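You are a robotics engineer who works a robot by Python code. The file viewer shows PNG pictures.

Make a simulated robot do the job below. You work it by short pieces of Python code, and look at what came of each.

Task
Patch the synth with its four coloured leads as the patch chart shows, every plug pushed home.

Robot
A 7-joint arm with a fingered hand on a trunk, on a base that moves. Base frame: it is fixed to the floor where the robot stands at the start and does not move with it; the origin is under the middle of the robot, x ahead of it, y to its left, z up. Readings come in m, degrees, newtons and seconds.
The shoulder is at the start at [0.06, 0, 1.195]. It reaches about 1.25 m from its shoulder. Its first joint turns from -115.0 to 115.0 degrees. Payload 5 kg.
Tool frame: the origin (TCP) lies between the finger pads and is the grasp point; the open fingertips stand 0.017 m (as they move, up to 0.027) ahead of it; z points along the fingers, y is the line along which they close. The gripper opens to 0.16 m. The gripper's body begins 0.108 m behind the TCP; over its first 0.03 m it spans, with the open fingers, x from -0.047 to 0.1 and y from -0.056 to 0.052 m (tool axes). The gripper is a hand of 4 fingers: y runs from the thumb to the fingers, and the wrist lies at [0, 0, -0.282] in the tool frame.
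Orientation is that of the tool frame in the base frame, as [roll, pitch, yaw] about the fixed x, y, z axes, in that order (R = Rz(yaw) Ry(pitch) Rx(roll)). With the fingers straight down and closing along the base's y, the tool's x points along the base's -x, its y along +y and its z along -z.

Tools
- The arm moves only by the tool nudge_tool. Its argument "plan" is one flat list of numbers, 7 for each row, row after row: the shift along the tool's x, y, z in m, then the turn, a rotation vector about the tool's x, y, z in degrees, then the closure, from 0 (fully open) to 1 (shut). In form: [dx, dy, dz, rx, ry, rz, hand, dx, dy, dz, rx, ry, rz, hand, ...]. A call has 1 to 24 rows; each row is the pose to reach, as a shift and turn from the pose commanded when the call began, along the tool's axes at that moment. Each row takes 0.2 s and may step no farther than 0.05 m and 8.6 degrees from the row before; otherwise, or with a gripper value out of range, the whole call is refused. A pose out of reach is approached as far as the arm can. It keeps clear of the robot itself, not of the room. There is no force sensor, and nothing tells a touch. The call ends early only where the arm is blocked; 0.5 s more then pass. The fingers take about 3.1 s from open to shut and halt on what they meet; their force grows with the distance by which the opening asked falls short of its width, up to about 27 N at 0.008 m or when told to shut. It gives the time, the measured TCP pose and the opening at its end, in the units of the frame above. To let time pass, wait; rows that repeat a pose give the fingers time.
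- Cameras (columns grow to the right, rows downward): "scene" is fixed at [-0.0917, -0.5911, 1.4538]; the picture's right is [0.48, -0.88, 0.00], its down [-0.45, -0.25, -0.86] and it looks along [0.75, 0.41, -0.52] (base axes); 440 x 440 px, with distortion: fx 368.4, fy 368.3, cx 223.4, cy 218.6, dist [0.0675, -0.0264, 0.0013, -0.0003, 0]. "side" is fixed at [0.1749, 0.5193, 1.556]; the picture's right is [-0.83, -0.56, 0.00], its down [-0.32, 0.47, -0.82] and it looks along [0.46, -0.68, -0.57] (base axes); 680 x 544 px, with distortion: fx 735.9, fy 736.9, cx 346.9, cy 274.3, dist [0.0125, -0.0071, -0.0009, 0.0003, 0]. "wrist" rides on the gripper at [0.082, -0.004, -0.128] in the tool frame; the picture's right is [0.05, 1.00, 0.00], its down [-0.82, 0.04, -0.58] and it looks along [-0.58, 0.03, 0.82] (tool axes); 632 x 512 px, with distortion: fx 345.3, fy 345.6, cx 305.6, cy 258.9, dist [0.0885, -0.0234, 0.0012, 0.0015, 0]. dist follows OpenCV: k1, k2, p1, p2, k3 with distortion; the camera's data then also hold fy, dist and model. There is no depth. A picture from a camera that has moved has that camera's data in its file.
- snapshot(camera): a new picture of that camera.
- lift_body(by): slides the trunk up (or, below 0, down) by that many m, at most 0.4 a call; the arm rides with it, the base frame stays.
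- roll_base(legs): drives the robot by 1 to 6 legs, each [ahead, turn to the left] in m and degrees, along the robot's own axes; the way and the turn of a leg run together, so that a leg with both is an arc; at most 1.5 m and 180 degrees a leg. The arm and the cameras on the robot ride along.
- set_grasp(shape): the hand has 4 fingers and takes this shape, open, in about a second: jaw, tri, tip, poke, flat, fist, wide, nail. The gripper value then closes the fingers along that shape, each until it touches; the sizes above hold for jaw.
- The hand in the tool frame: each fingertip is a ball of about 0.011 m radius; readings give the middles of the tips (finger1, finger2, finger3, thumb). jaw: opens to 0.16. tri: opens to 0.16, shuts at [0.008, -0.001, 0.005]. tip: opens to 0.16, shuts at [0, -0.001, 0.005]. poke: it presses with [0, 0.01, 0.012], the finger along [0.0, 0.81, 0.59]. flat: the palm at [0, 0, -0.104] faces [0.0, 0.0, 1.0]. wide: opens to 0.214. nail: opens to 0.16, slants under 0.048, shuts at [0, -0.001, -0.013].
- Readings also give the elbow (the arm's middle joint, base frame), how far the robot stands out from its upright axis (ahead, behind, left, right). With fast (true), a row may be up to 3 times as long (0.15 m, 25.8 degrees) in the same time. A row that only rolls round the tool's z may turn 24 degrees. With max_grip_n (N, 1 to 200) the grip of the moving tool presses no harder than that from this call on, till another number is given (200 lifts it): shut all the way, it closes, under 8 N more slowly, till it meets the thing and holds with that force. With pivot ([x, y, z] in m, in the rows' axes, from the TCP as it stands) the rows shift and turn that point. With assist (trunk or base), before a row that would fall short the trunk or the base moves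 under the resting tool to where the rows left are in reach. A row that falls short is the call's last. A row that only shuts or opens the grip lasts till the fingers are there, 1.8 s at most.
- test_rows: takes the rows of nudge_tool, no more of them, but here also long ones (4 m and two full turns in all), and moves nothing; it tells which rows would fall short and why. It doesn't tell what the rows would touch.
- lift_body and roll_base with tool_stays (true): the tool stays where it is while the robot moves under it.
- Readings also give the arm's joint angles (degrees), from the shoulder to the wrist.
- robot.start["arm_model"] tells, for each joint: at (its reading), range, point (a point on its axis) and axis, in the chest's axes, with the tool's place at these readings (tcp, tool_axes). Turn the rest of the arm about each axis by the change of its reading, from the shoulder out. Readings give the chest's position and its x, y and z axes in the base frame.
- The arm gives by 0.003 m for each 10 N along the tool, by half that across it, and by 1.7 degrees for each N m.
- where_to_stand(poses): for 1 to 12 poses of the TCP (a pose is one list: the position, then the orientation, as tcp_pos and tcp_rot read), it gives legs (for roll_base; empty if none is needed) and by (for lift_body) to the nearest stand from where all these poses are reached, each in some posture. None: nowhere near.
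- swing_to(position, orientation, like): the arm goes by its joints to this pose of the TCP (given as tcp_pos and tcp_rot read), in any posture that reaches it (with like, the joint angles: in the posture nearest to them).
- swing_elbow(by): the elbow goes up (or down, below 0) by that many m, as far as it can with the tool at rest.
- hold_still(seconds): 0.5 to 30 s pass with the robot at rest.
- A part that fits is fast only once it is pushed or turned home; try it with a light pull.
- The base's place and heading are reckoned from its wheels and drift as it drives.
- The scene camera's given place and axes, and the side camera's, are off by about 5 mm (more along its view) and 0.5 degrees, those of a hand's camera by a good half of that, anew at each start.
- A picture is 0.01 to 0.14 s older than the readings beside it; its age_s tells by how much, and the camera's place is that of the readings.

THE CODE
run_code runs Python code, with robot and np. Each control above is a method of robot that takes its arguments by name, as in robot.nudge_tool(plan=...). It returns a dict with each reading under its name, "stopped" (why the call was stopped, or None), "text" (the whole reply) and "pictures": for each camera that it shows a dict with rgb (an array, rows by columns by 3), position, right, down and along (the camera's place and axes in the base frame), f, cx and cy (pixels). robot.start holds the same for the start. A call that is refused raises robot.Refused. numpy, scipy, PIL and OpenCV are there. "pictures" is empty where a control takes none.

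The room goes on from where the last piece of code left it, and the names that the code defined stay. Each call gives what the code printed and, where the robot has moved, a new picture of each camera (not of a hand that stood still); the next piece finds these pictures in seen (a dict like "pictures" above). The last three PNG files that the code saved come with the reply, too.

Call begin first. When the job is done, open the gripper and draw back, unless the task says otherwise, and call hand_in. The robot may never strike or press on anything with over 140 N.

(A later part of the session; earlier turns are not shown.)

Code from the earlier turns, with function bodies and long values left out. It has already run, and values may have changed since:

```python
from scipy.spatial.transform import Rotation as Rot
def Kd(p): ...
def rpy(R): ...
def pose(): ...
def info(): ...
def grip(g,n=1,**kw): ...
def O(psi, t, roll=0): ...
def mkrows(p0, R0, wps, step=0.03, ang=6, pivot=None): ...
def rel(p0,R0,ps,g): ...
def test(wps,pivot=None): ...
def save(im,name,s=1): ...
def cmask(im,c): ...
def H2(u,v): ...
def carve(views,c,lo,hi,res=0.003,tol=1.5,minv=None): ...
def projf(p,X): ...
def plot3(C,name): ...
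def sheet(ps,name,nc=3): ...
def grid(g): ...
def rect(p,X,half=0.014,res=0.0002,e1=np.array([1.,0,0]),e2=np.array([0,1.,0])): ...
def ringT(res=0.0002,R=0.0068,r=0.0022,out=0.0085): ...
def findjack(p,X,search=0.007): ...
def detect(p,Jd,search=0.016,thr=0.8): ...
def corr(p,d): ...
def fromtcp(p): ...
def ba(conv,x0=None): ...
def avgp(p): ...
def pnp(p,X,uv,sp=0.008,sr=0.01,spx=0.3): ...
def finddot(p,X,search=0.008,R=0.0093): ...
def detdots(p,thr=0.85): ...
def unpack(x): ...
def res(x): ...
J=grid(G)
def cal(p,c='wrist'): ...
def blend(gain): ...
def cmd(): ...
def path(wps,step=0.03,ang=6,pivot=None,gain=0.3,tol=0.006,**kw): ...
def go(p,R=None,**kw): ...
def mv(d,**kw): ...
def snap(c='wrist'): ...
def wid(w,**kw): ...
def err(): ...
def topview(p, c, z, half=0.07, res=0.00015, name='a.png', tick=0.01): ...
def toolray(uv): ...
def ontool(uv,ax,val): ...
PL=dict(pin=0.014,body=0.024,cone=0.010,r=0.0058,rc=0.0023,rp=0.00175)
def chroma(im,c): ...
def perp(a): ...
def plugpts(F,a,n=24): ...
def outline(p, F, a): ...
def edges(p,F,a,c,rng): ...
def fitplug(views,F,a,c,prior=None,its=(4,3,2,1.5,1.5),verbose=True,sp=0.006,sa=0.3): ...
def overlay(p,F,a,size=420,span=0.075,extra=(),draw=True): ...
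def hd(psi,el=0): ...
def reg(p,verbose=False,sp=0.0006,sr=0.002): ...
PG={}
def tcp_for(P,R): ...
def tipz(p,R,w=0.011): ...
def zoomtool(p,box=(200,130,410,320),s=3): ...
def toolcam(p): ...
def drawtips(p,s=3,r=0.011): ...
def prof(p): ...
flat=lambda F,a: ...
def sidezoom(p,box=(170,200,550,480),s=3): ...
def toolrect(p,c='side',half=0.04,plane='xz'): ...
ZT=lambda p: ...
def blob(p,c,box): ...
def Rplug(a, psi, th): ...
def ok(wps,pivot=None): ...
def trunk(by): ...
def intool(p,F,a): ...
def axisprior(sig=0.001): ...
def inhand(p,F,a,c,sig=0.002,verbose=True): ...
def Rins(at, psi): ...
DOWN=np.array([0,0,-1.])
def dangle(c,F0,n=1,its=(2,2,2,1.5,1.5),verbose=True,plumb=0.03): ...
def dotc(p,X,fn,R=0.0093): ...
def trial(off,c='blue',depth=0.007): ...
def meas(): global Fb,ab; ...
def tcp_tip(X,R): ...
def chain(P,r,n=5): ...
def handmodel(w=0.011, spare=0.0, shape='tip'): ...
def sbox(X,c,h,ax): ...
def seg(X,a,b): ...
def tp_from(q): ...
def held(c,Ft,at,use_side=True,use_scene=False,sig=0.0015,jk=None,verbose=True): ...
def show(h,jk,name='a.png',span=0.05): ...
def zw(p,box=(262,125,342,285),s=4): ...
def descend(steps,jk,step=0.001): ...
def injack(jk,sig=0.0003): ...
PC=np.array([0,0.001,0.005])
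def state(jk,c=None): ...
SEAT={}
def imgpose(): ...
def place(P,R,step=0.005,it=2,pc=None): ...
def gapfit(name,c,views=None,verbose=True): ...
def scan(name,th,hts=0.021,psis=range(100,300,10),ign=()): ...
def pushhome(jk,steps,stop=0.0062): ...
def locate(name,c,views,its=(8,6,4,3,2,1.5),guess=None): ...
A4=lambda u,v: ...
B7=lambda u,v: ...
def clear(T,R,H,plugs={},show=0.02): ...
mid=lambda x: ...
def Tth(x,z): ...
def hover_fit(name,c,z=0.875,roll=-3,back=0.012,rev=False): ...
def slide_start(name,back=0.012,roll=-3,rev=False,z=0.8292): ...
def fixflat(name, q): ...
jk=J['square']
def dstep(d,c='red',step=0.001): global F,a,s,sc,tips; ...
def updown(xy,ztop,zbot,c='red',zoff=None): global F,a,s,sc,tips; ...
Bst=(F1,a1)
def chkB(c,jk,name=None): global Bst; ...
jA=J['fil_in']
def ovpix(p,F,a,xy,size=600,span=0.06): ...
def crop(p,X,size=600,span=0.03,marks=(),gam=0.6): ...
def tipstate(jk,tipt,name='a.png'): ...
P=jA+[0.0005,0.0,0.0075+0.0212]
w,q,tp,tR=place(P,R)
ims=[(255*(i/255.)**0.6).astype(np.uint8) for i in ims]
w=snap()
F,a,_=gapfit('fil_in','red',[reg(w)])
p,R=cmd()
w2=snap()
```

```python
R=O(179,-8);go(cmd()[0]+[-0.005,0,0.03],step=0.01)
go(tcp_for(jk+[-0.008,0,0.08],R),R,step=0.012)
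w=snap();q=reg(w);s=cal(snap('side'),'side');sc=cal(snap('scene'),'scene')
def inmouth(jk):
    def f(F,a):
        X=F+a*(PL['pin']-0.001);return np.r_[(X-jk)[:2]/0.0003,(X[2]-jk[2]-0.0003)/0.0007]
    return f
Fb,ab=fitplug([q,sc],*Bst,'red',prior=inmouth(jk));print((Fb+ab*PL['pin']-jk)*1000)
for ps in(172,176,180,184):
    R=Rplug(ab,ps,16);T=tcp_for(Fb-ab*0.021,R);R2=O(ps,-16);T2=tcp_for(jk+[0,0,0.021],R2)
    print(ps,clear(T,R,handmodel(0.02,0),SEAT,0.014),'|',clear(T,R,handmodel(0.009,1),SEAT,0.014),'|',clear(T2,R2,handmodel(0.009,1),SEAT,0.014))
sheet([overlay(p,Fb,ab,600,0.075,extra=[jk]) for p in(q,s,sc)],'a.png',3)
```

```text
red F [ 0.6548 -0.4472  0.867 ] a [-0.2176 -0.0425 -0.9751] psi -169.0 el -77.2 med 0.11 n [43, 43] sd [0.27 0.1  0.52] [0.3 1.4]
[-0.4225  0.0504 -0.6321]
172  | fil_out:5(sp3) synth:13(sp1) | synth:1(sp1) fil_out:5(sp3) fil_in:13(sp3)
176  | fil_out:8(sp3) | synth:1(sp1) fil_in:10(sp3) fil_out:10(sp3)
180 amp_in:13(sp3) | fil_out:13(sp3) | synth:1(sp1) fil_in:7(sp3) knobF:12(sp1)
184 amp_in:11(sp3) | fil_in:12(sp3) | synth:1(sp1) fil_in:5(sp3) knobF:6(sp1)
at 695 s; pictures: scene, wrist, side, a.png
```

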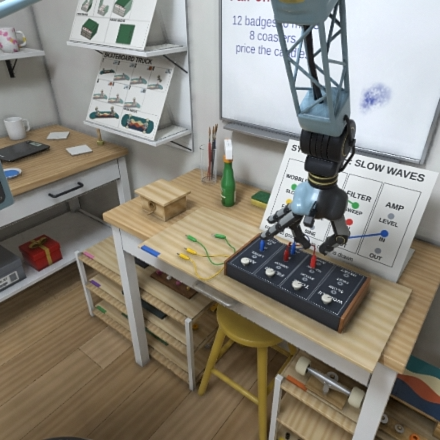

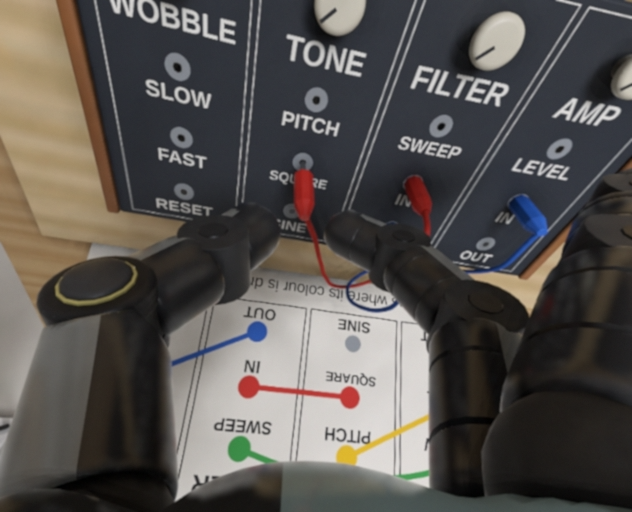

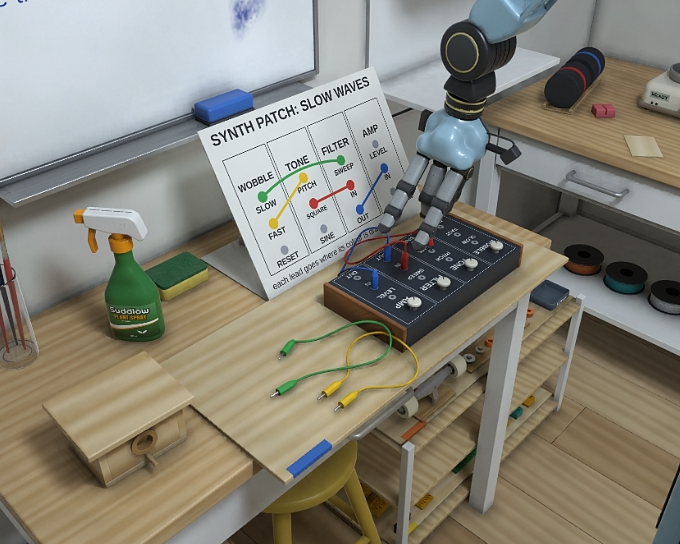

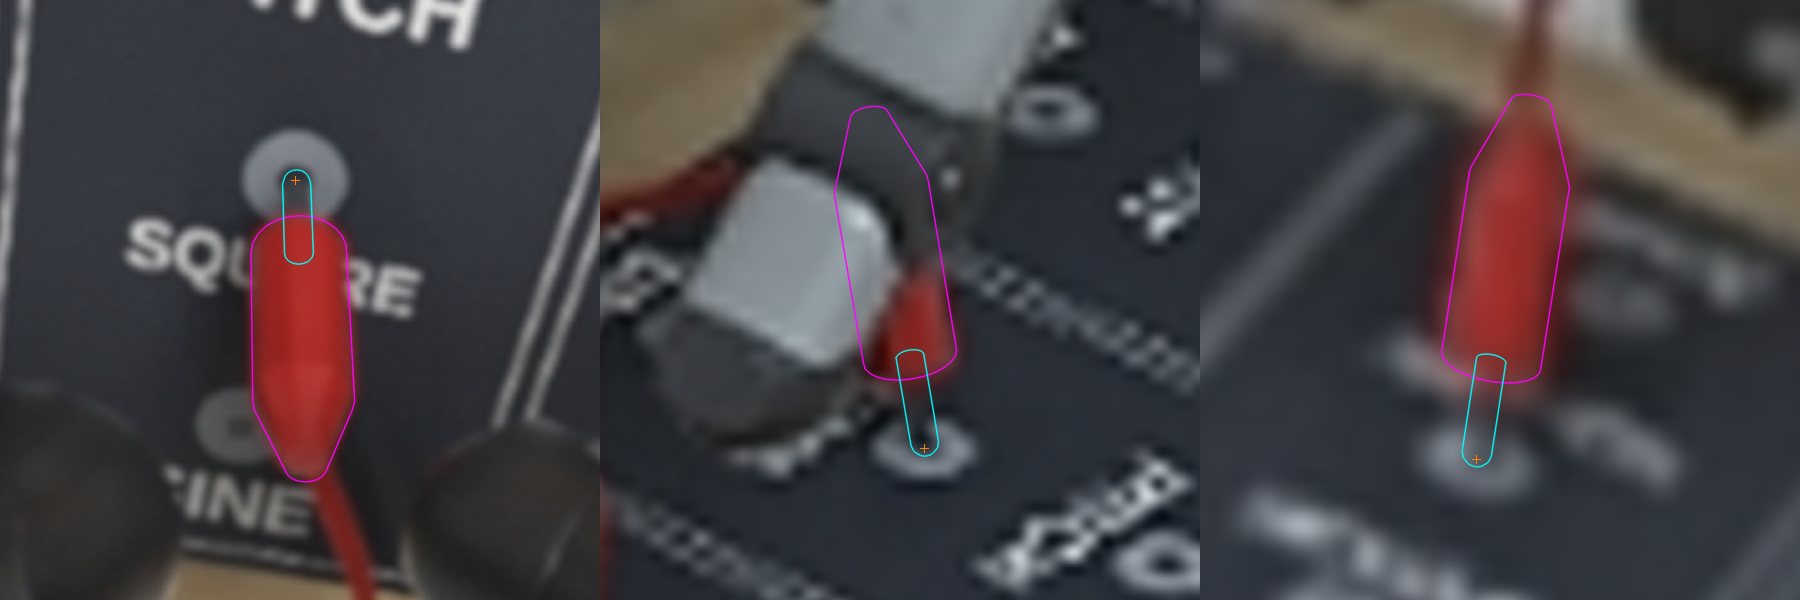

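```python
ab_=np.array([ab[0],ab[1]*0.5,ab[2]]);R=Rplug(ab_,180,16);P=Fb-ab*0.021
ims=[]
for d in([-0.012,0,0.028],[-0.008,0,0.012]):
    go(tcp_for(P+d,R),R,step=0.004,ang=2,gain=0);w=snap();q=reg(w);sc=cal(snap('scene'),'scene')
    Fb,ab=fitplug([q,sc],Fb,ab,'red',prior=inmouth(jk),its=(2,2,1.5));ims.append(zoomtool(w,(170,100,470,360),2))
sheet(ims,'a.png',2)
```

```text
red F [ 0.6549 -0.4472  0.8669] a [-0.2138 -0.0441 -0.9759] psi -168.3 el -77.4 med 0.08 n [43, 43] sd [0.23 0.1  0.49] [0.3 1.1]
red F [ 0.6549 -0.4472  0.867 ] a [-0.2045 -0.0463 -0.9778] psi -167.3 el -77.9 med 0.09 n [43, 43] sd [0.23 0.09 0.48] [0.3 1.2]
at 697 s; pictures: scene, wrist, side, a.png
```

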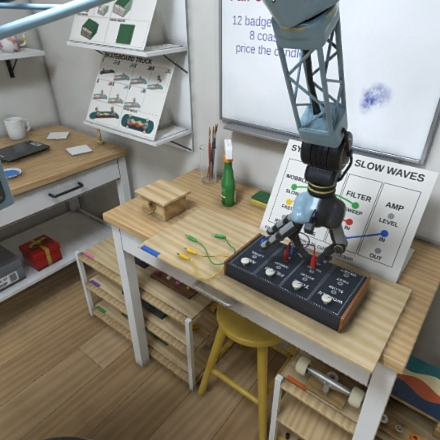

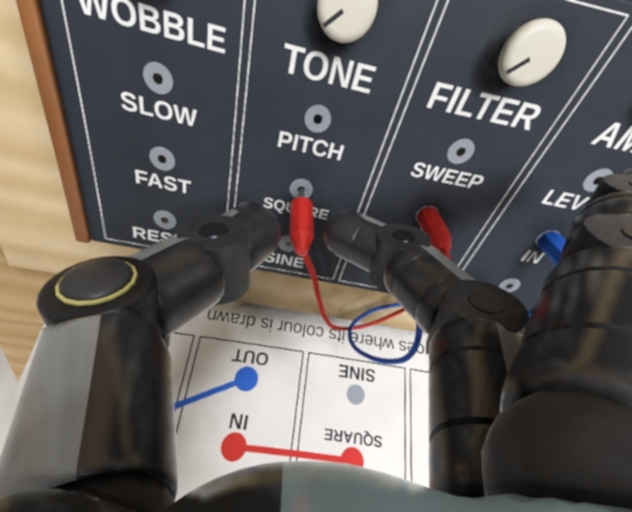

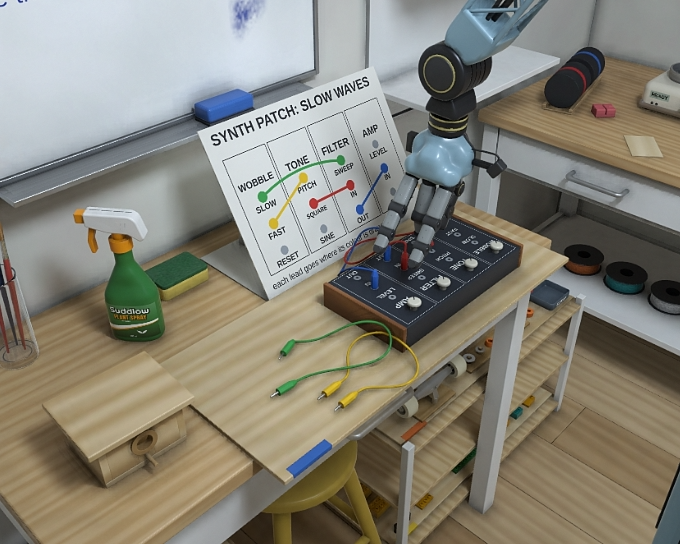

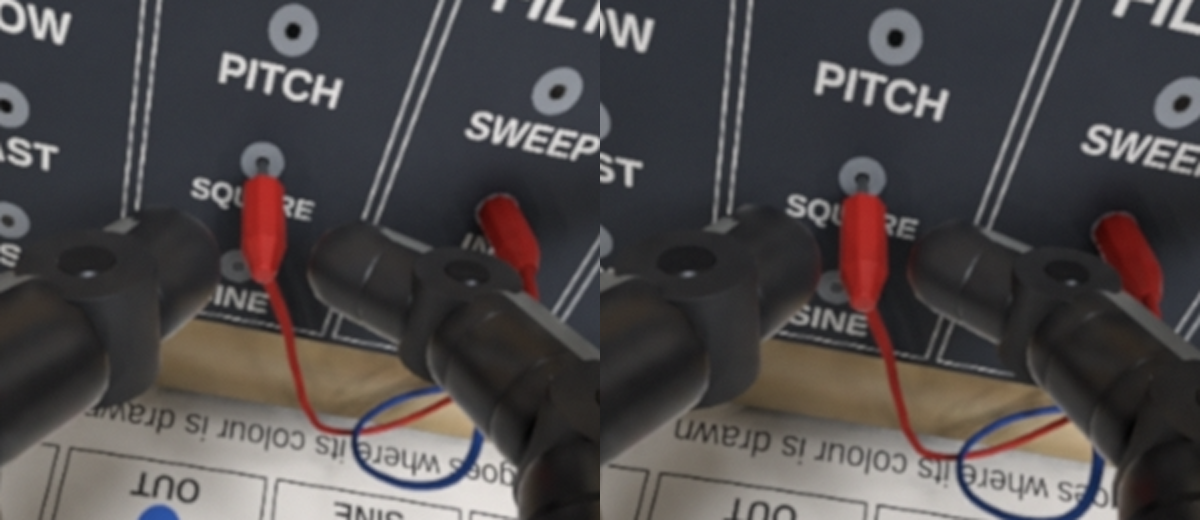

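```python
PC0=np.array([0,0.0002,0.005])
P=Fb-ab*0.021
w,q,tp,tR=place(P,R,step=0.003,pc=PC0)
Fb,ab=fitplug([q],Fb,ab,'red',prior=inmouth(jk),its=(2,2,1.5),sa=0.03)
w0=w
grip(0.965,4,max_grip_n=10);w1=state(jk);q=reg(w1)
Fb,ab=fitplug([q],Fb,ab,'red',prior=inmouth(jk),its=(2,2,1.5),sa=0.03)
sheet([zoomtool(w0),zoomtool(w1)],'a.png',2)
```

```text
place err [ 0.53 -1.25  0.38]
place err [-0.11  0.23 -0.46]
red F [ 0.6565 -0.4471  0.8636] a [-0.2203 -0.05   -0.9742] psi -167.2 el -76.9 med 0.14 n [42] sd [0.49 0.09 1.  ] [0.3 1.5]
pinch [ 7.09  2.15 33.94] img-cmd [-0.42  0.93  0.04] rot [ 0.15  0.1  -0.16] w 0.0101 [0.0305, 0.1041, -0.0003]
red F [ 0.6578 -0.4478  0.8616] a [-0.2303 -0.0507 -0.9718] psi -167.6 el -76.4 med 0.22 n [35] sd [0.7  0.1  1.36] [0.4 1.7]
at 701 s; pictures: scene, wrist, side, a.png
```

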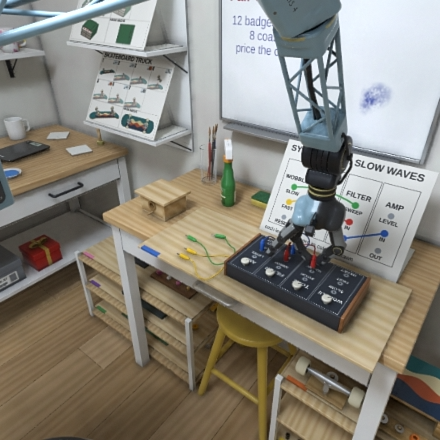

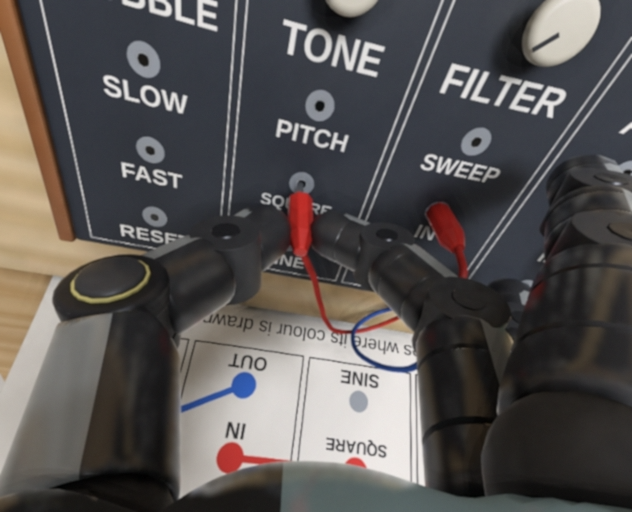

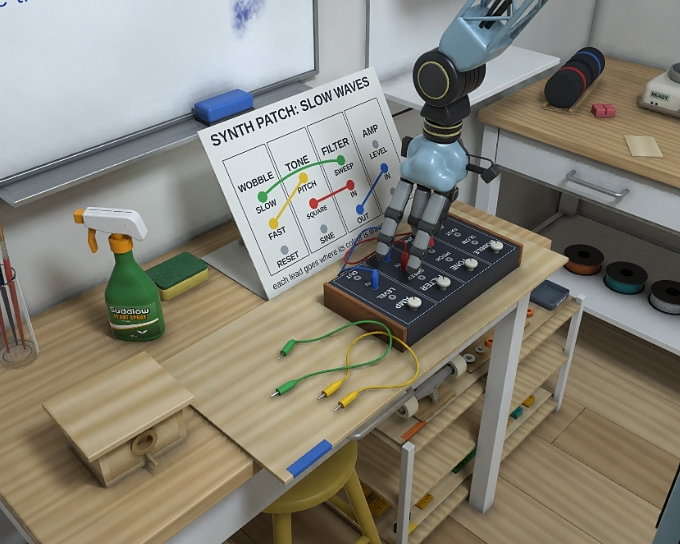

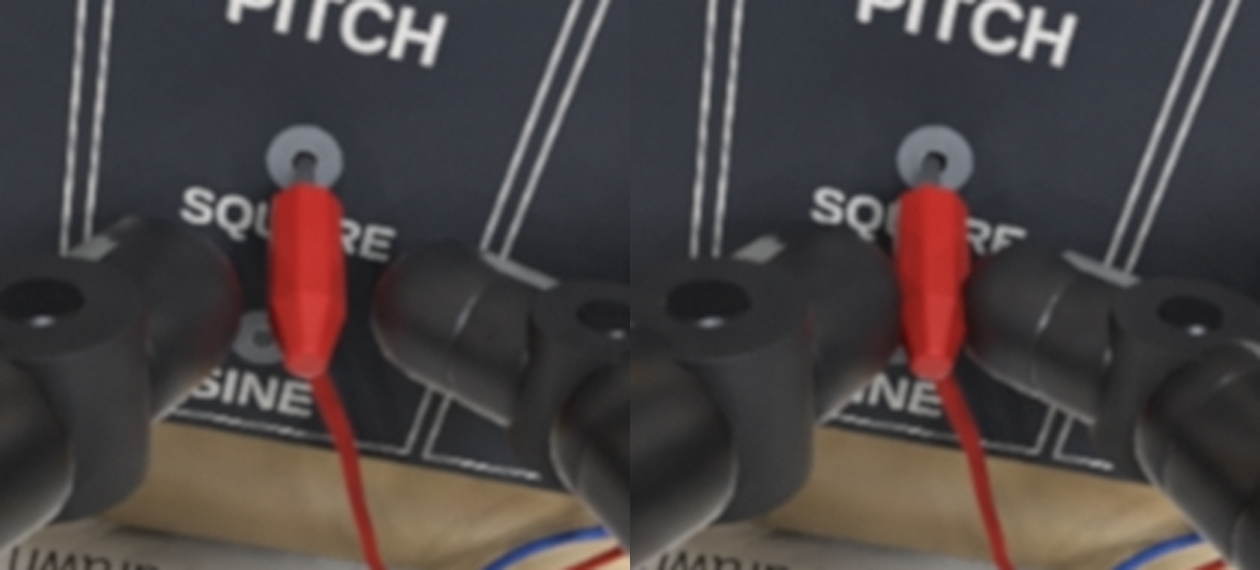

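```python
def upright(jk,ab,psi,dy=0.0):
    w,q,tp,tR=imgpose();tip=jk+np.array([-0.0002,dy,-0.0006]);tipt=tR.T@(tip-tp)
    at=tipt-PC0;print('len',np.linalg.norm(at),'theta',np.degrees(np.arctan2(at[0],at[2])),'side',np.degrees(np.arcsin(at[1]/np.linalg.norm(at))));at/=np.linalg.norm(at)
    R2=Rins(at,psi);off=tp-cmd()[0];T2=jk+np.array([0,0,-0.0003])-R2@tipt-off
    path([(T2,R2)],step=0.002,ang=1.5,gain=0,tol=0.02);return tipt,at
tipt,at=upright(jk,ab,177,-0.0005);e=tipstate(jk,tipt,None);w0=snap()
ims=[zw(w0)]+descend([0.0015,0.0015,0.0015],jk);tipstate(jk,tipt,None)
ims=[(255*(i/255.)**0.6).astype(np.uint8) for i in ims];sheet(ims,'a.png',5);info()
```

```text
len 0.03536436738104086 theta 15.218303588611096 side -1.965783621969308
tip-jack [-0.43 -0.22 -0.39] img-cmd [-0.8   0.85 -0.04]
cmd z 0.8923 img-cmd [-0.64  0.5   0.37] rot [-0.17  0.08 -0.09] meas [-1.6  0.9  1.1] sp1 [0.0302, 0.1021, 0.0026] w 0.01
cmd z 0.8908 img-cmd [-0.5   0.39  0.89] rot [-0.15  0.08 -0.1 ] meas [-0.2 -1.   1.2] sp1 [0.0302, 0.1021, 0.0026] w 0.01
cmd z 0.8893 img-cmd [-0.54  0.39  1.45] rot [-0.17  0.06 -0.1 ] meas [-0.5 -0.4  1.4] sp1 [0.0302, 0.1021, 0.0026] w 0.0101
tip-jack [-0.16 -0.66 -3.39] img-cmd [-0.54  0.39  1.45]
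t 706.1 pos [0.6507, -0.4493, 0.8907] rot [178.1, 15.1, 169.2] w 0.0101 q [56.8, 65.9, 22.0, 94.3, -42.3, 13.8, -88.3] elbow [0.3318, -0.3856, 1.5512] chest z 1.383
at 706 s; pictures: scene, wrist, side, a.png
```

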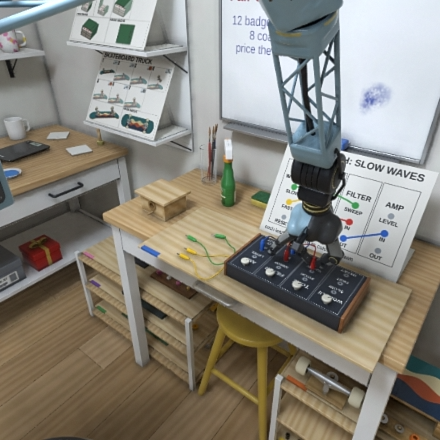

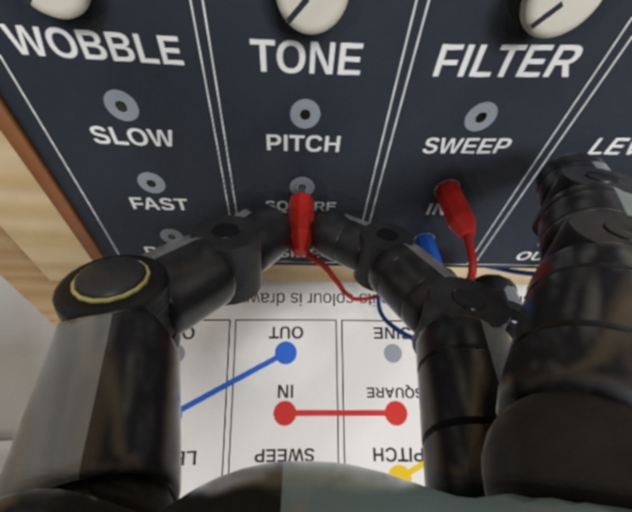

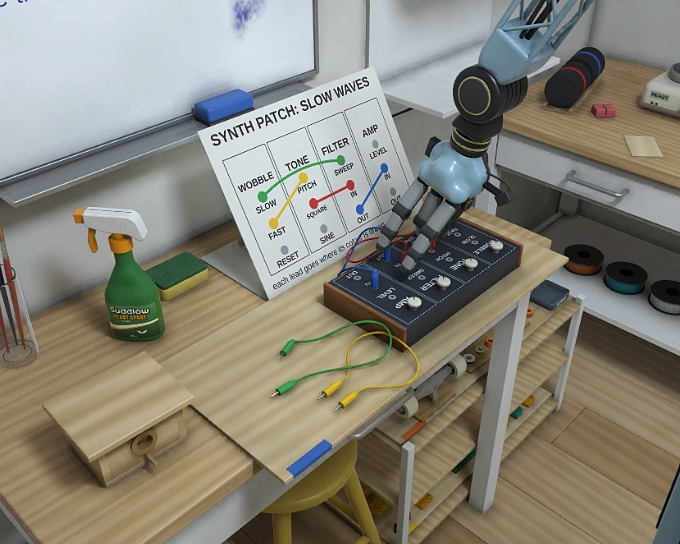

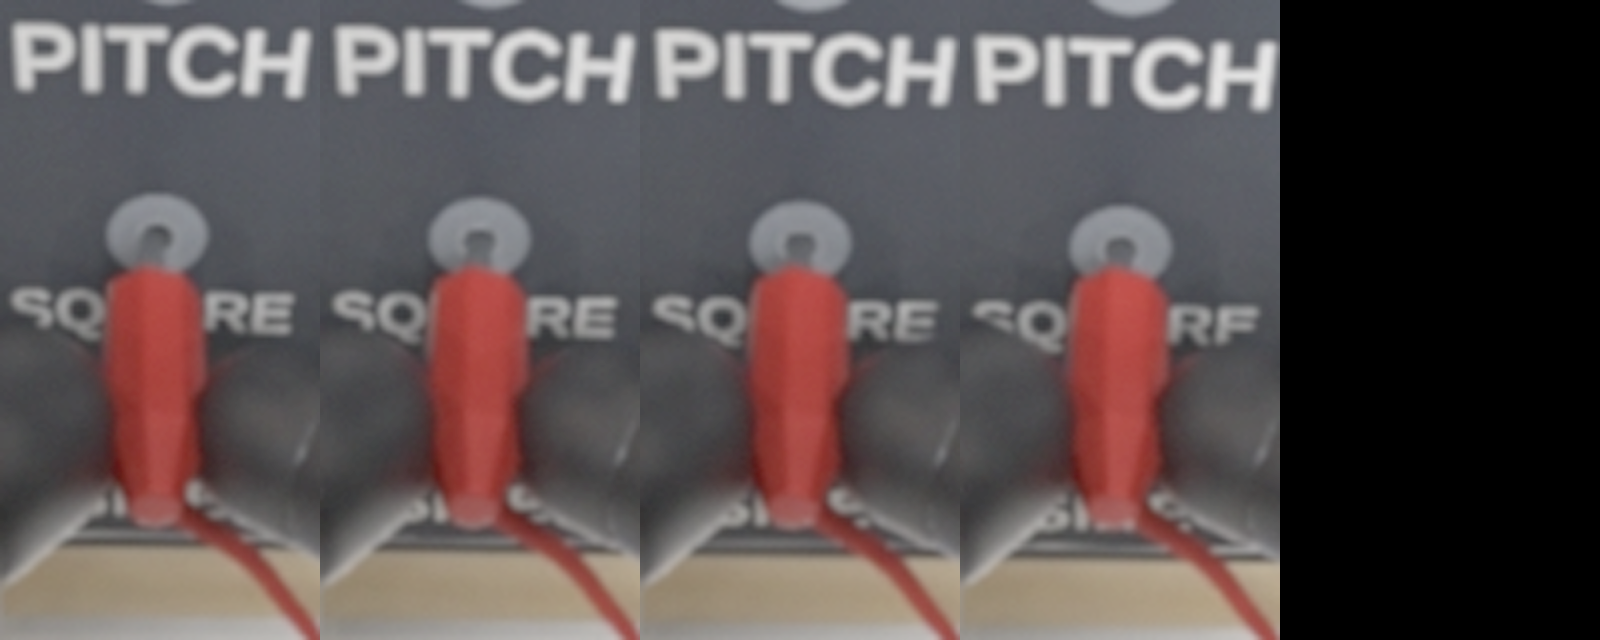

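```python
def spin(deg,jk):
    p,R=cmd();Q=Rot.from_euler('z',deg,degrees=True).as_matrix();c=np.array([jk[0],jk[1],p[2]]);go(c+Q@(p-c),Q@R,step=0.002,ang=2,gain=0,tol=0.02)
spin(6,jk);mv([0,0.0005,-0.001],gain=0)
p,R=cmd();print(clear(p+[0,0,-0.010],R,handmodel(0.009,1),SEAT,0.015))
grip(1.0,3,max_grip_n=25);state(jk)
ims=pushhome(jk,[0.003,0.002,0.002,0.002,0.0015,0.0015,0.0012,0.001,0.001,0.001],0.0068)
ims=[(255*(i/255.)**0.6).astype(np.uint8) for i in ims];sheet(ims,'a.png',5)
```

```text
synth:3(sp1) fil_out:10(sp3) fil_in:11(sp3)
pinch [-0.45  0.88 30.91] img-cmd [-1.01  0.48  1.36] rot [-0.17  0.13 -0.12] w 0.0097 [0.0304, 0.095, 0.0039]
pinch [-0.29  1.   27.87] img-cmd [-0.86  0.59  1.32] rot [-0.14  0.12 -0.11] w 0.0098
pinch [-0.17  1.09 26.94] img-cmd [-0.74  0.69  2.39] rot [-0.18  0.1  -0.12] w 0.0097
pinch [ 0.09  1.18 25.75] img-cmd [-0.47  0.78  3.2 ] rot [-0.19  0.08 -0.12] w 0.0097
pinch [ 0.31  1.15 24.77] img-cmd [-0.26  0.75  4.23] rot [-0.21  0.07 -0.12] w 0.0097
pinch [ 0.22  1.11 22.77] img-cmd [-0.34  0.72  3.72] rot [-0.17  0.09 -0.13] w 0.0098
pinch [ 0.21  1.16 20.89] img-cmd [-0.36  0.76  3.35] rot [-0.16  0.1  -0.13] w 0.0098
pinch [ 0.09  1.02 20.6 ] img-cmd [-0.48  0.62  4.25] rot [-0.17  0.05 -0.12] w 0.0098
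pinch [ 0.14  0.96 20.44] img-cmd [-0.43  0.56  5.09] rot [-0.17  0.02 -0.13] w 0.0101
pinch [ 0.15  0.93 20.44] img-cmd [-0.42  0.53  6.09] rot [-0.17  0.02 -0.12] w 0.0101
pinch [ 0.21  0.85 20.25] img-cmd [-0.37  0.46  6.9 ] rot [-0.18 -0.   -0.12] w 0.0101
at 715 s; pictures: scene, wrist, side, a.png
```

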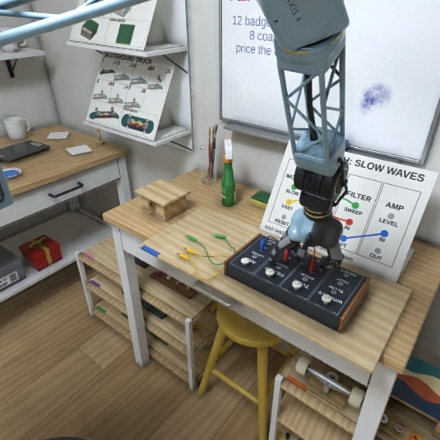

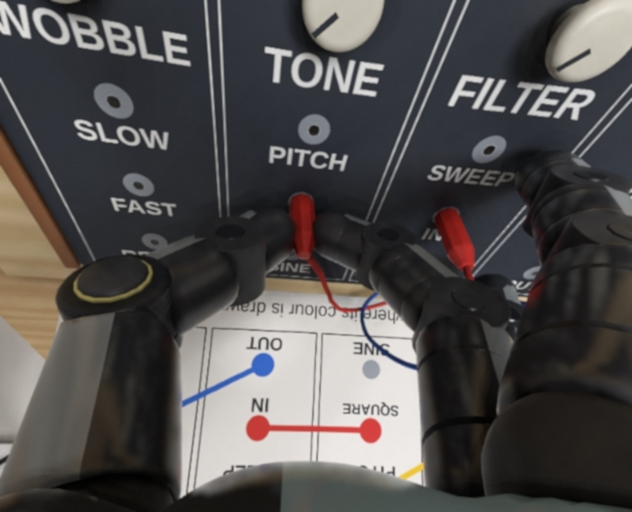

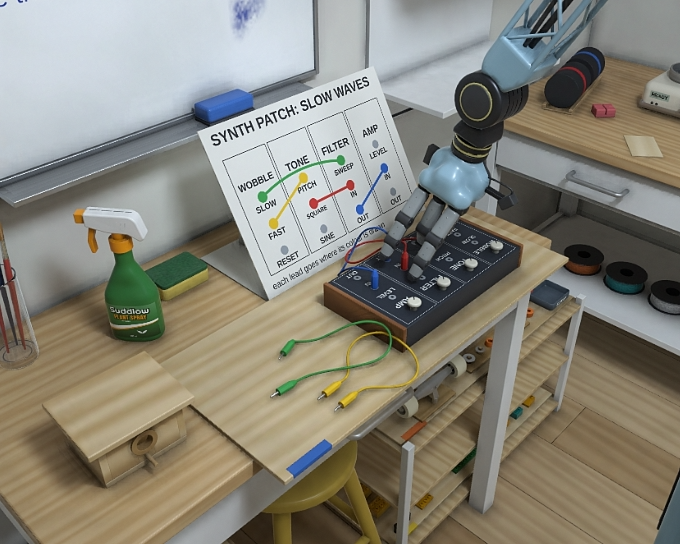

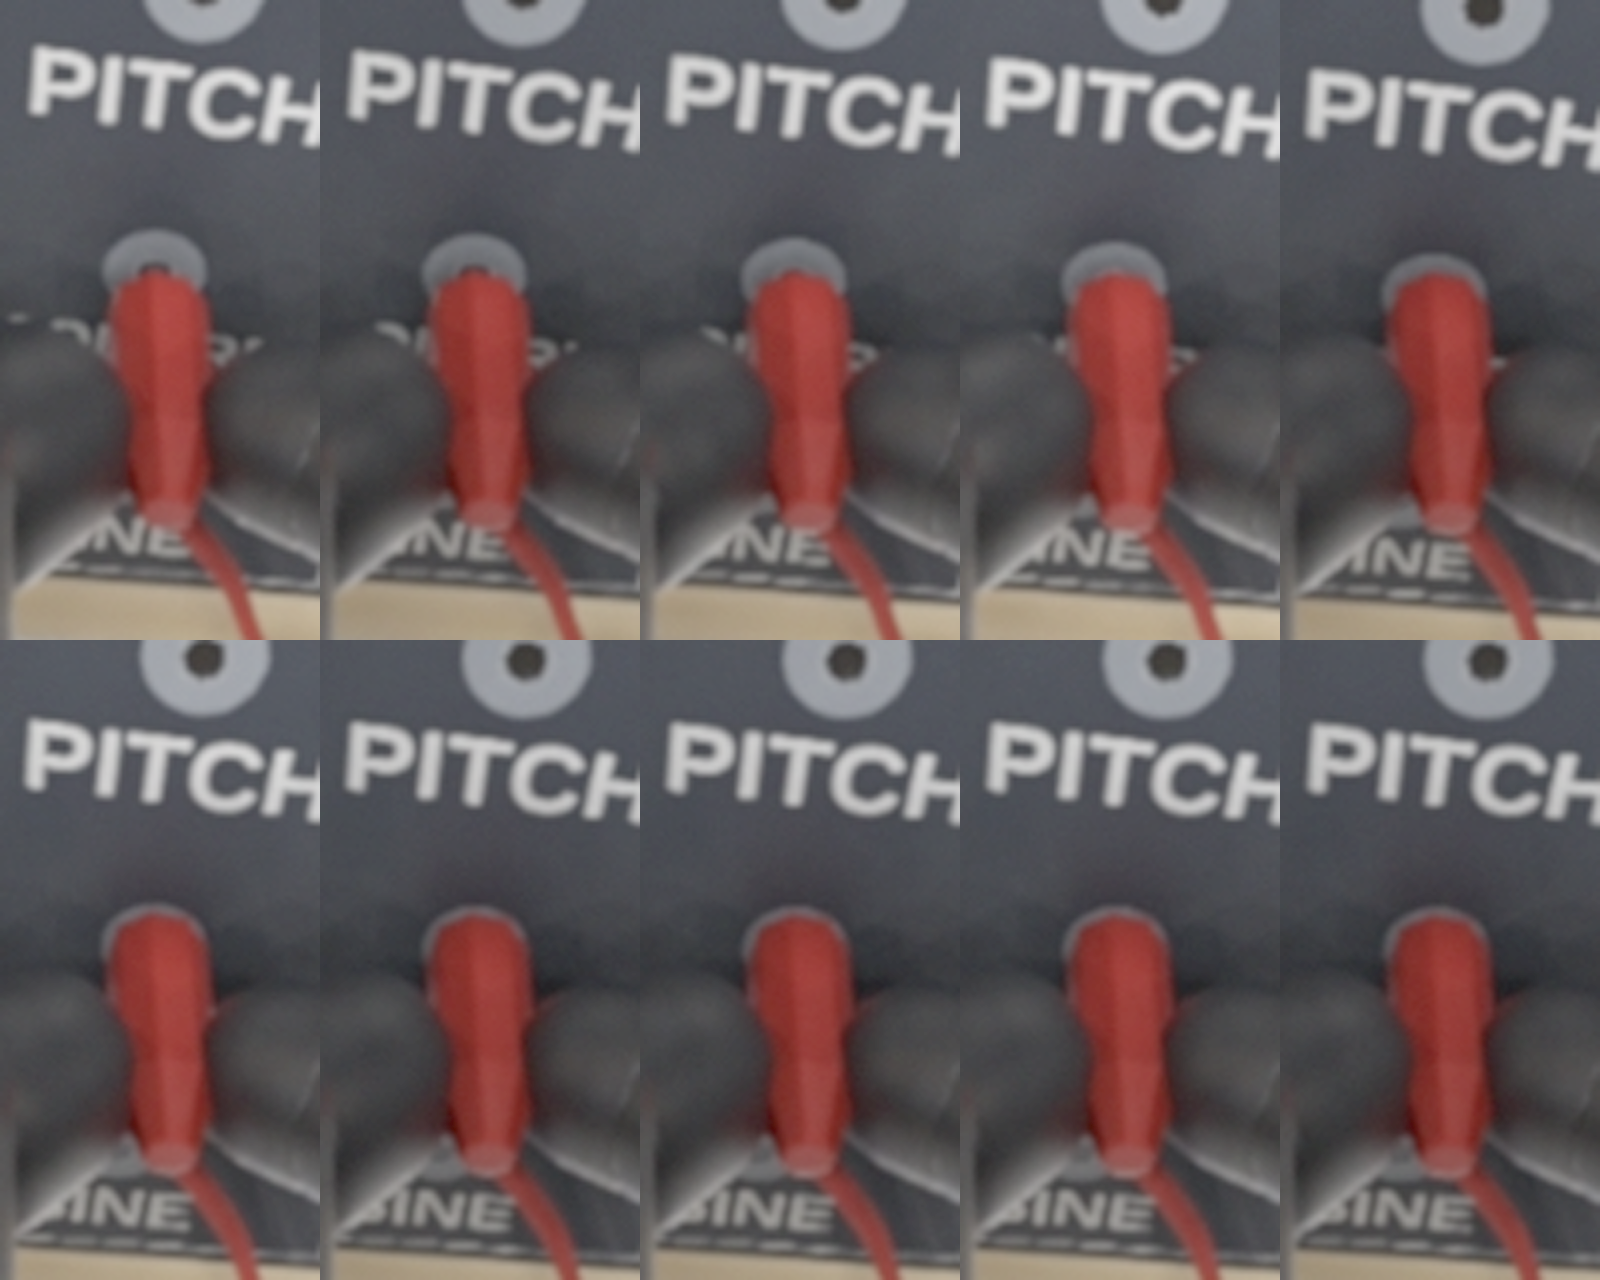

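```python
mv([0,0,0.0055],step=0.002,gain=0,tol=0.02);wid(0.02);blend(0.5)
w=snap();q=reg(w);gapfit('square','red',[q]);gapfit('fil_in','red',[q]);SEAT['square']=(jk,DOWN)
p,R=cmd();go(p+[-0.015,0,0.05],step=0.008);w2=snap();q=reg(w2);gapfit('square','red',[q]);gapfit('fil_in','red',[q])
go(cmd()[0]+[-0.01,0.0,0.07],step=0.015)
Rv=O(170,0,0);wp=[([0.63,-0.30,1.02],Rv),([0.62,-0.15,1.02],Rv)]
if ok(wp): path(wp);info()
w3=snap();q=cal(w3);s=cal(snap('side'),'side');sc=cal(snap('scene'),'scene')
sheet([zoomtool(w),zoomtool(w2,(100,60,520,440),1.5)],'a.png',2)
topview(s,(0.68,-0.13),0.811,half=0.18,res=0.0004,name='b.png',tick=0.02)
```

```text
square gap 0.77 xy [0.   0.53]
fil_in gap 0.67 xy [-0.    0.01]
square gap 1.27 xy [-0.    0.45]
fil_in gap 1.06 xy [-0.    0.02]
t 723.8 pos [0.62, -0.1507, 1.0205] rot [-179.9, 0.3, 170.1] w 0.0207 q [32.8, 45.9, 21.7, 115.8, -38.7, 25.2, -61.5] elbow [0.3934, -0.195, 1.7026] chest z 1.3849
at 724 s; pictures: scene, wrist, side, a.png, b.png
```

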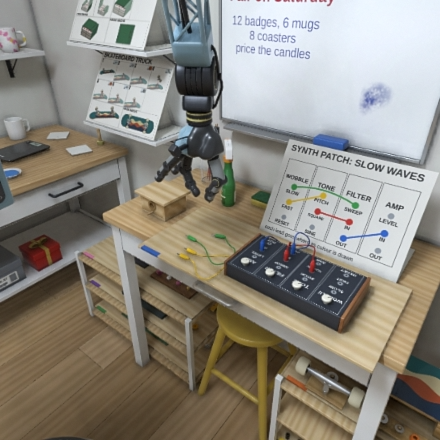

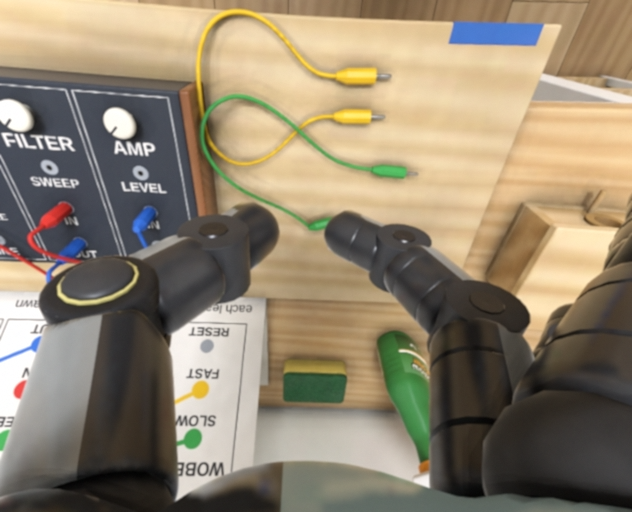

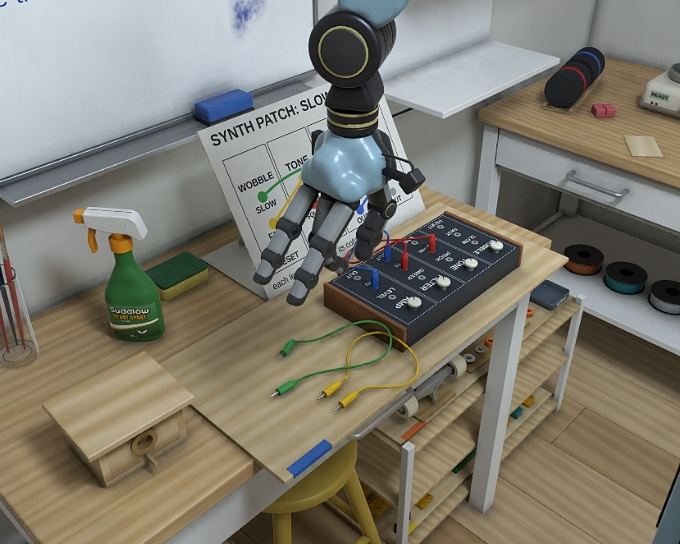

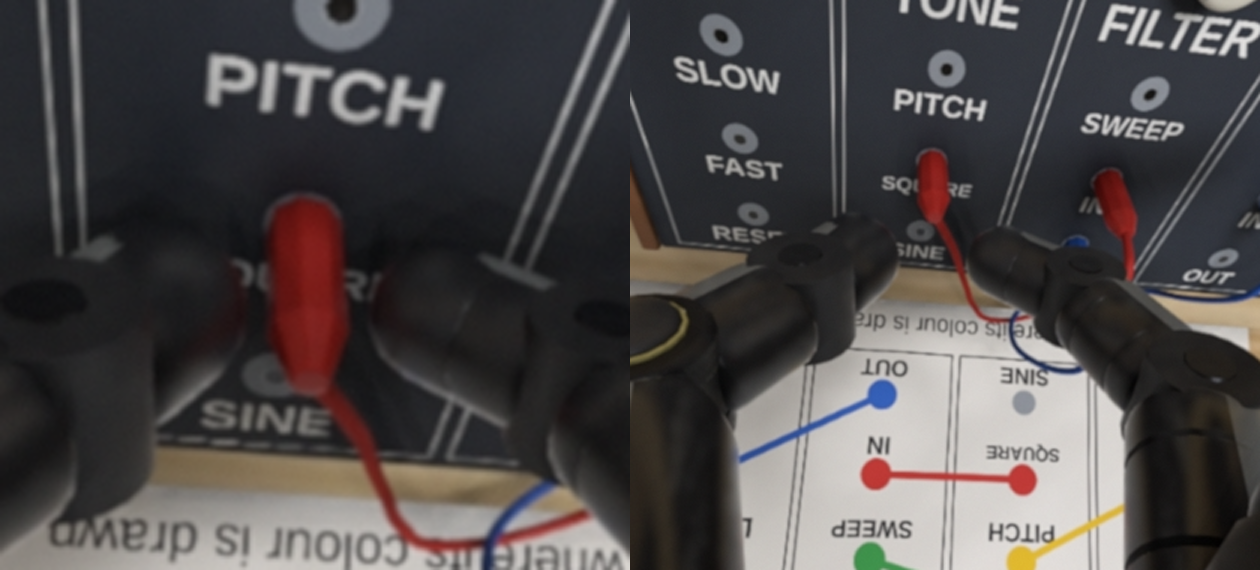

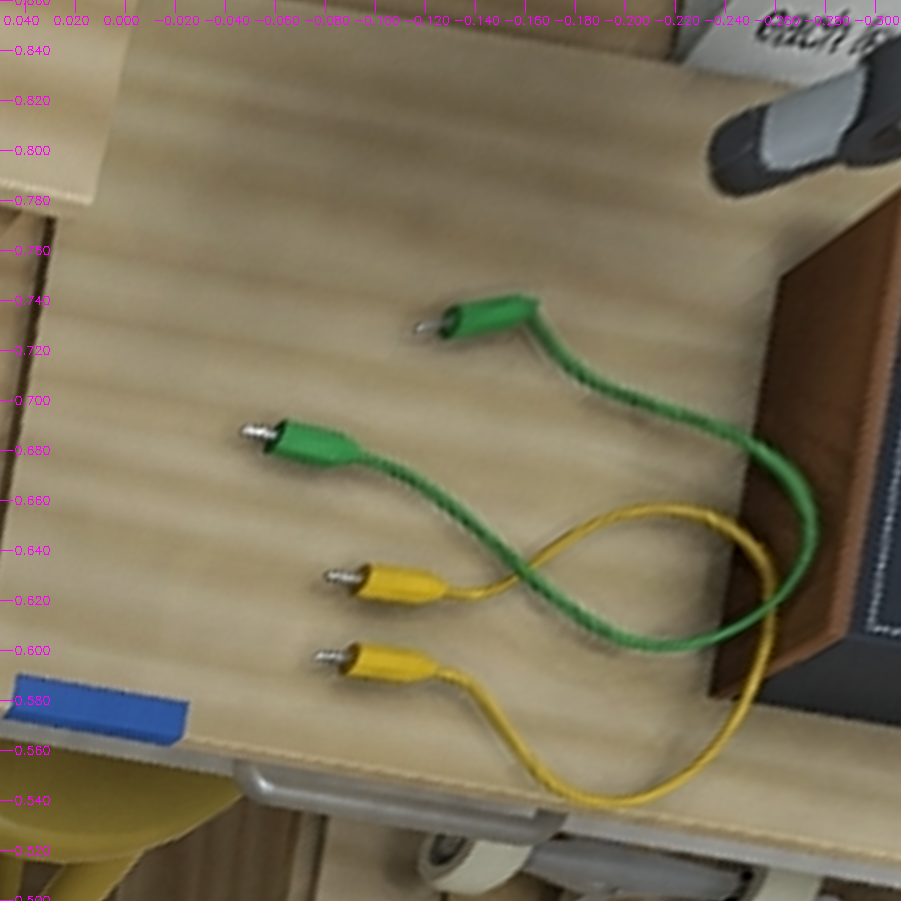

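```python
S1=dict(SEAT)
def scan2(name,th,extra=(),psis=range(120,300,10),hts=0.021,show=0.012):
    pl=dict(S1);pl.update({k:(J[k],DOWN) for k in extra});pl.pop(name,None)
    print('==',name,th,extra)
    for psi in psis:
        Rr=O(psi,-th);Tt=tcp_for(J[name]+[0,0,hts],Rr)
        f=lambda s:' '.join(x for x in s.split() if not x.startswith('synth'))
        print(psi,'|',f(clear(Tt,Rr,handmodel(0.009,1),pl,show)),'|',f(clear(Tt,Rr,handmodel(0.02,0),pl,show)))
scan2('fil_sweep',15,('pitch','fast'))
scan2('slow',15,('pitch','fast','fil_sweep'))
scan2('pitch',15,('slow','fil_sweep'))
scan2('fast',15,('slow','fil_sweep','pitch'))
```

```text
== fil_sweep 15 ('pitch', 'fast')
120 | amp_in:-4(sp1) knobF:6(thumb) fil_in:10(finger) | knobF:4(thumb) fil_in:9(finger)
130 | amp_in:-2(sp1) knobF:9(thumb) | knobF:8(thumb)
140 | amp_in:8(sp1) | 
150 | amp_in:3(sp3) | 
160 | amp_in:-4(sp3) knobA:12(sp1) | 
170 | knobA:-2(sp1) amp_in:3(sp3) | 
180 | knobA:-12(sp1) | 
190 | knobA:-9(sp1) | 
200 | knobA:4(sp1) | 
210 | knobA:-0(sp3) knobF:11(finger) | knobF:11(finger) fil_in:12(thumb)
220 | knobA:-1(sp3) knobF:7(finger) fil_in:9(thumb) | knobF:6(finger) fil_in:8(thumb)
230 | knobA:2(sp3) knobF:5(finger) fil_in:5(thumb) | knobF:3(finger) fil_in:3(thumb)
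240 | fil_in:1(thumb) knobF:3(finger) | fil_in:-2(thumb) knobF:0(finger)
250 | fil_in:-3(thumb) knobF:2(finger) | fil_in:-6(thumb) knobF:-1(finger)
260 | fil_in:-5(thumb) knobF:1(finger) | fil_in:-9(thumb) knobF:-1(finger)
270 | fil_in:-6(thumb) knobF:2(finger) | fil_in:-11(thumb) knobF:-1(finger)
280 | fil_in:-5(thumb) knobF:4(finger) knobT:10(sp1) | fil_in:-8(thumb) knobF:1(finger)
290 | knobT:-3(sp1) fil_in:-3(thumb) knobF:7(finger) | fil_in:-4(thumb) knobF:4(finger)
== slow 15 ('pitch', 'fast', 'fil_sweep')
120 | square:-4(sp1) knobW:6(thumb) fast:10(finger) | knobW:4(thumb) fast:9(finger)
130 | square:-2(sp1) knobW:9(thumb) | knobW:8(thumb)
140 | pitch:8(sp1) square:8(sp1) | fil_in:8(sp1)
150 | square:3(sp3) pitch:4(sp1) | fil_sweep:6(sp1)
160 | square:-4(sp3) pitch:8(sp1) knobT:12(sp1) | fil_sweep:6(sp1)
170 | knobT:-2(sp1) square:3(sp3) | knobF:8(sp1)
180 | knobT:-12(sp1) pitch:7(sp3) | fil_sweep:11(sp3)
190 | knobT:-9(sp1) pitch:5(sp3) | 
200 | knobT:4(sp1) pitch:12(sp3) | 
210 | knobT:-0(sp3) knobW:11(finger) | knobW:11(finger) fast:12(thumb)
220 | knobT:-1(sp3) knobW:7(finger) fast:9(thumb) | knobW:6(finger) fast:8(thumb)
230 | knobT:2(sp3) knobW:5(finger) fast:5(thumb) | knobW:3(finger) fast:3(thumb)
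240 | fast:1(thumb) knobW:3(finger) | fast:-2(thumb) knobW:0(finger)
250 | fast:-3(thumb) knobW:2(finger) | fast:-6(thumb) knobW:-1(finger)
260 | fast:-5(thumb) knobW:1(finger) | fast:-9(thumb) knobW:-1(finger)
270 | fast:-6(thumb) knobW:2(finger) | fast:-11(thumb) knobW:-1(finger)
280 | fast:-5(thumb) knobW:4(finger) | fast:-8(thumb) knobW:1(finger)
290 | fast:-3(thumb) knobW:7(finger) | fast:-4(thumb) knobW:4(finger)
== pitch 15 ('slow', 'fil_sweep')
120 | fil_in:-4(sp1) fil_out:6(sp1) knobT:6(thumb) square:10(finger) | knobT:4(thumb) square:9(finger)
130 | fil_in:-2(sp1) fil_out:5(sp3) knobT:9(thumb) | knobT:8(thumb) fil_out:11(sp3)
140 | fil_out:-8(sp3) fil_sweep:8(sp1) fil_in:8(sp1) | amp_in:8(sp1) fil_out:10(sp3)
150 | fil_out:-1(sp3) fil_in:3(sp3) fil_sweep:4(sp1) | 
160 | fil_in:-4(sp3) fil_sweep:8(sp1) knobF:12(sp1) | 
170 | knobF:-2(sp1) fil_in:3(sp3) | knobA:8(sp1)
180 | knobF:-12(sp1) fil_sweep:7(sp3) | 
190 | knobF:-9(sp1) fil_sweep:5(sp3) | 
200 | knobF:4(sp1) fil_sweep:12(sp3) | 
210 | knobF:-0(sp3) knobT:11(finger) | knobT:11(finger) square:12(thumb)
220 | knobF:-1(sp3) knobT:7(finger) square:9(thumb) | knobT:6(finger) square:8(thumb)
230 | knobF:2(sp3) knobT:5(finger) square:5(thumb) | knobT:3(finger) square:3(thumb)
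240 | square:1(thumb) knobT:3(finger) | square:-2(thumb) knobT:0(finger)
250 | square:-3(thumb) knobT:2(finger) | square:-6(thumb) knobT:-1(finger)
260 | square:-5(thumb) knobT:1(finger) | square:-9(thumb) knobT:-1(finger)
270 | square:-6(thumb) knobT:2(finger) | square:-11(thumb) knobT:-1(finger)
280 | square:-5(thumb) knobT:4(finger) knobW:10(sp1) | square:-8(thumb) knobT:1(finger)
290 | knobW:-3(sp1) square:-3(thumb) knobT:7(finger) | square:-4(thumb) knobT:4(finger)
== fast 15 ('slow', 'fil_sweep', 'pitch')
120 | slow:1(thumb) | slow:1(thumb)
130 | slow:5(thumb) | slow:6(thumb)
140 | square:8(sp1) slow:10(thumb) | fil_out:8(sp1) slow:11(thumb)
150 | square:4(sp1) | fil_in:6(sp1)
160 | square:8(sp1) pitch:10(sp1) | fil_in:6(sp1)
170 | pitch:-1(sp1) | fil_sweep:8(sp1)
180 | pitch:-4(sp1) square:7(sp3) | fil_in:11(sp3)
190 | knobT:-2(sp1) pitch:3(sp1) square:5(sp3) | knobT:12(sp1)
200 | knobT:-12(sp1) pitch:8(sp3) square:12(sp3) | knobT:4(sp1)
210 | knobT:-4(sp1) pitch:-3(sp3) slow:9(finger) | knobT:6(sp1) slow:10(finger)
220 | pitch:-1(sp3) slow:4(finger) knobT:9(sp3) knobW:12(sp1) | slow:5(finger)
230 | slow:-2(finger) knobT:-1(sp3) knobW:-0(sp1) pitch:10(sp3) | slow:-1(finger)
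240 | knobW:-9(sp1) slow:-7(finger) knobT:-1(sp3) | slow:-7(finger)
250 | slow:-10(finger) knobW:-5(sp1) knobT:8(sp3) | slow:-12(finger)
260 | slow:-10(finger) knobW:6(sp1) | slow:-12(finger)
270 | slow:-5(finger) knobW:1(sp3) | slow:-7(finger)
280 | knobW:-1(sp3) slow:-0(finger) | slow:-2(finger)
290 | knobW:4(sp3) slow:5(finger) | slow:4(finger)
at 724 s; pictures: none, as the robot has not moved
```

```python
locate('yel1','yellow',[q,s]);locate('yel2','yellow',[q,s]);print(fixflat('yel1',q),fixflat('yel2',q))
F,a=PG['yel1'];P=F-a*0.012;R=O(262.5,0,-3)
for T in([P[0],P[1],0.829],[0.66,-0.03,0.829],[0.74,-0.02,0.829],[0.825,-0.03,0.829]):
    print(T,clear(np.array(T),R,handmodel(0.016,0),SEAT,0.03))
wp=[([0.63,-0.11,0.95],O(215,0,-1)),([P[0],P[1],0.90],R)]
print(ok(wp+[([P[0],P[1],0.829],R),([0.66,-0.03,0.829],R),([0.825,-0.03,0.829],R)]))
wid(0.016);path(wp);q=hover_fit('yel1','yellow',z=0.868,rev=True);print(fixflat('yel1',q));info()
save(overlay(q,*PG['yel1'],700,0.12),'a.png')
```

```text
yellow F [ 0.6258 -0.0906  0.8147] a [ 0.1343  0.9909 -0.0001] psi 82.3 el -0.0 med 0.21 n [43, 34] sd [0.22 0.14 0.1 ] [0.7 0.3]
yellow F [ 0.5943 -0.0863  0.8147] a [0.1287 0.9917 0.0003] psi 82.6 el 0.0 med 0.23 n [43, 34] sd [0.18 0.14 0.1 ] [0.6 0.3]
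(array([ 0.6258, -0.0905,  0.8147]), array([0.1343, 0.9909, 0.    ])) (array([ 0.5943, -0.0863,  0.8147]), array([0.1287, 0.9917, 0.    ]))
[np.float64(0.6242014973245047), np.float64(-0.10244060009543487), 0.829] board:-1(thumb)
[0.66, -0.03, 0.829] board:-1(thumb)
[0.74, -0.02, 0.829] board:-1(thumb)
[0.825, -0.03, 0.829] board:-1(thumb) house:31(sp3) bottle:23(thumb)
True
yellow F [ 0.6258 -0.0907  0.8147] a [ 0.1332  0.9911 -0.0002] psi 82.3 el -0.0 med 0.14 n [43] sd [0.1  0.11 0.1 ] [0.3 0.3]
(array([ 0.6258, -0.0907,  0.8147]), array([0.1332, 0.9911, 0.    ]))
t 729.6 pos [0.6255, -0.1015, 0.8669] rot [176.9, 0.0, -97.6] w 0.0166 q [35.5, 66.9, 30.5, 108.1, -69.7, 30.6, -126.4] elbow [0.4594, -0.2571, 1.5478] chest z 1.3848
at 730 s; pictures: scene, wrist, side, a.png
```

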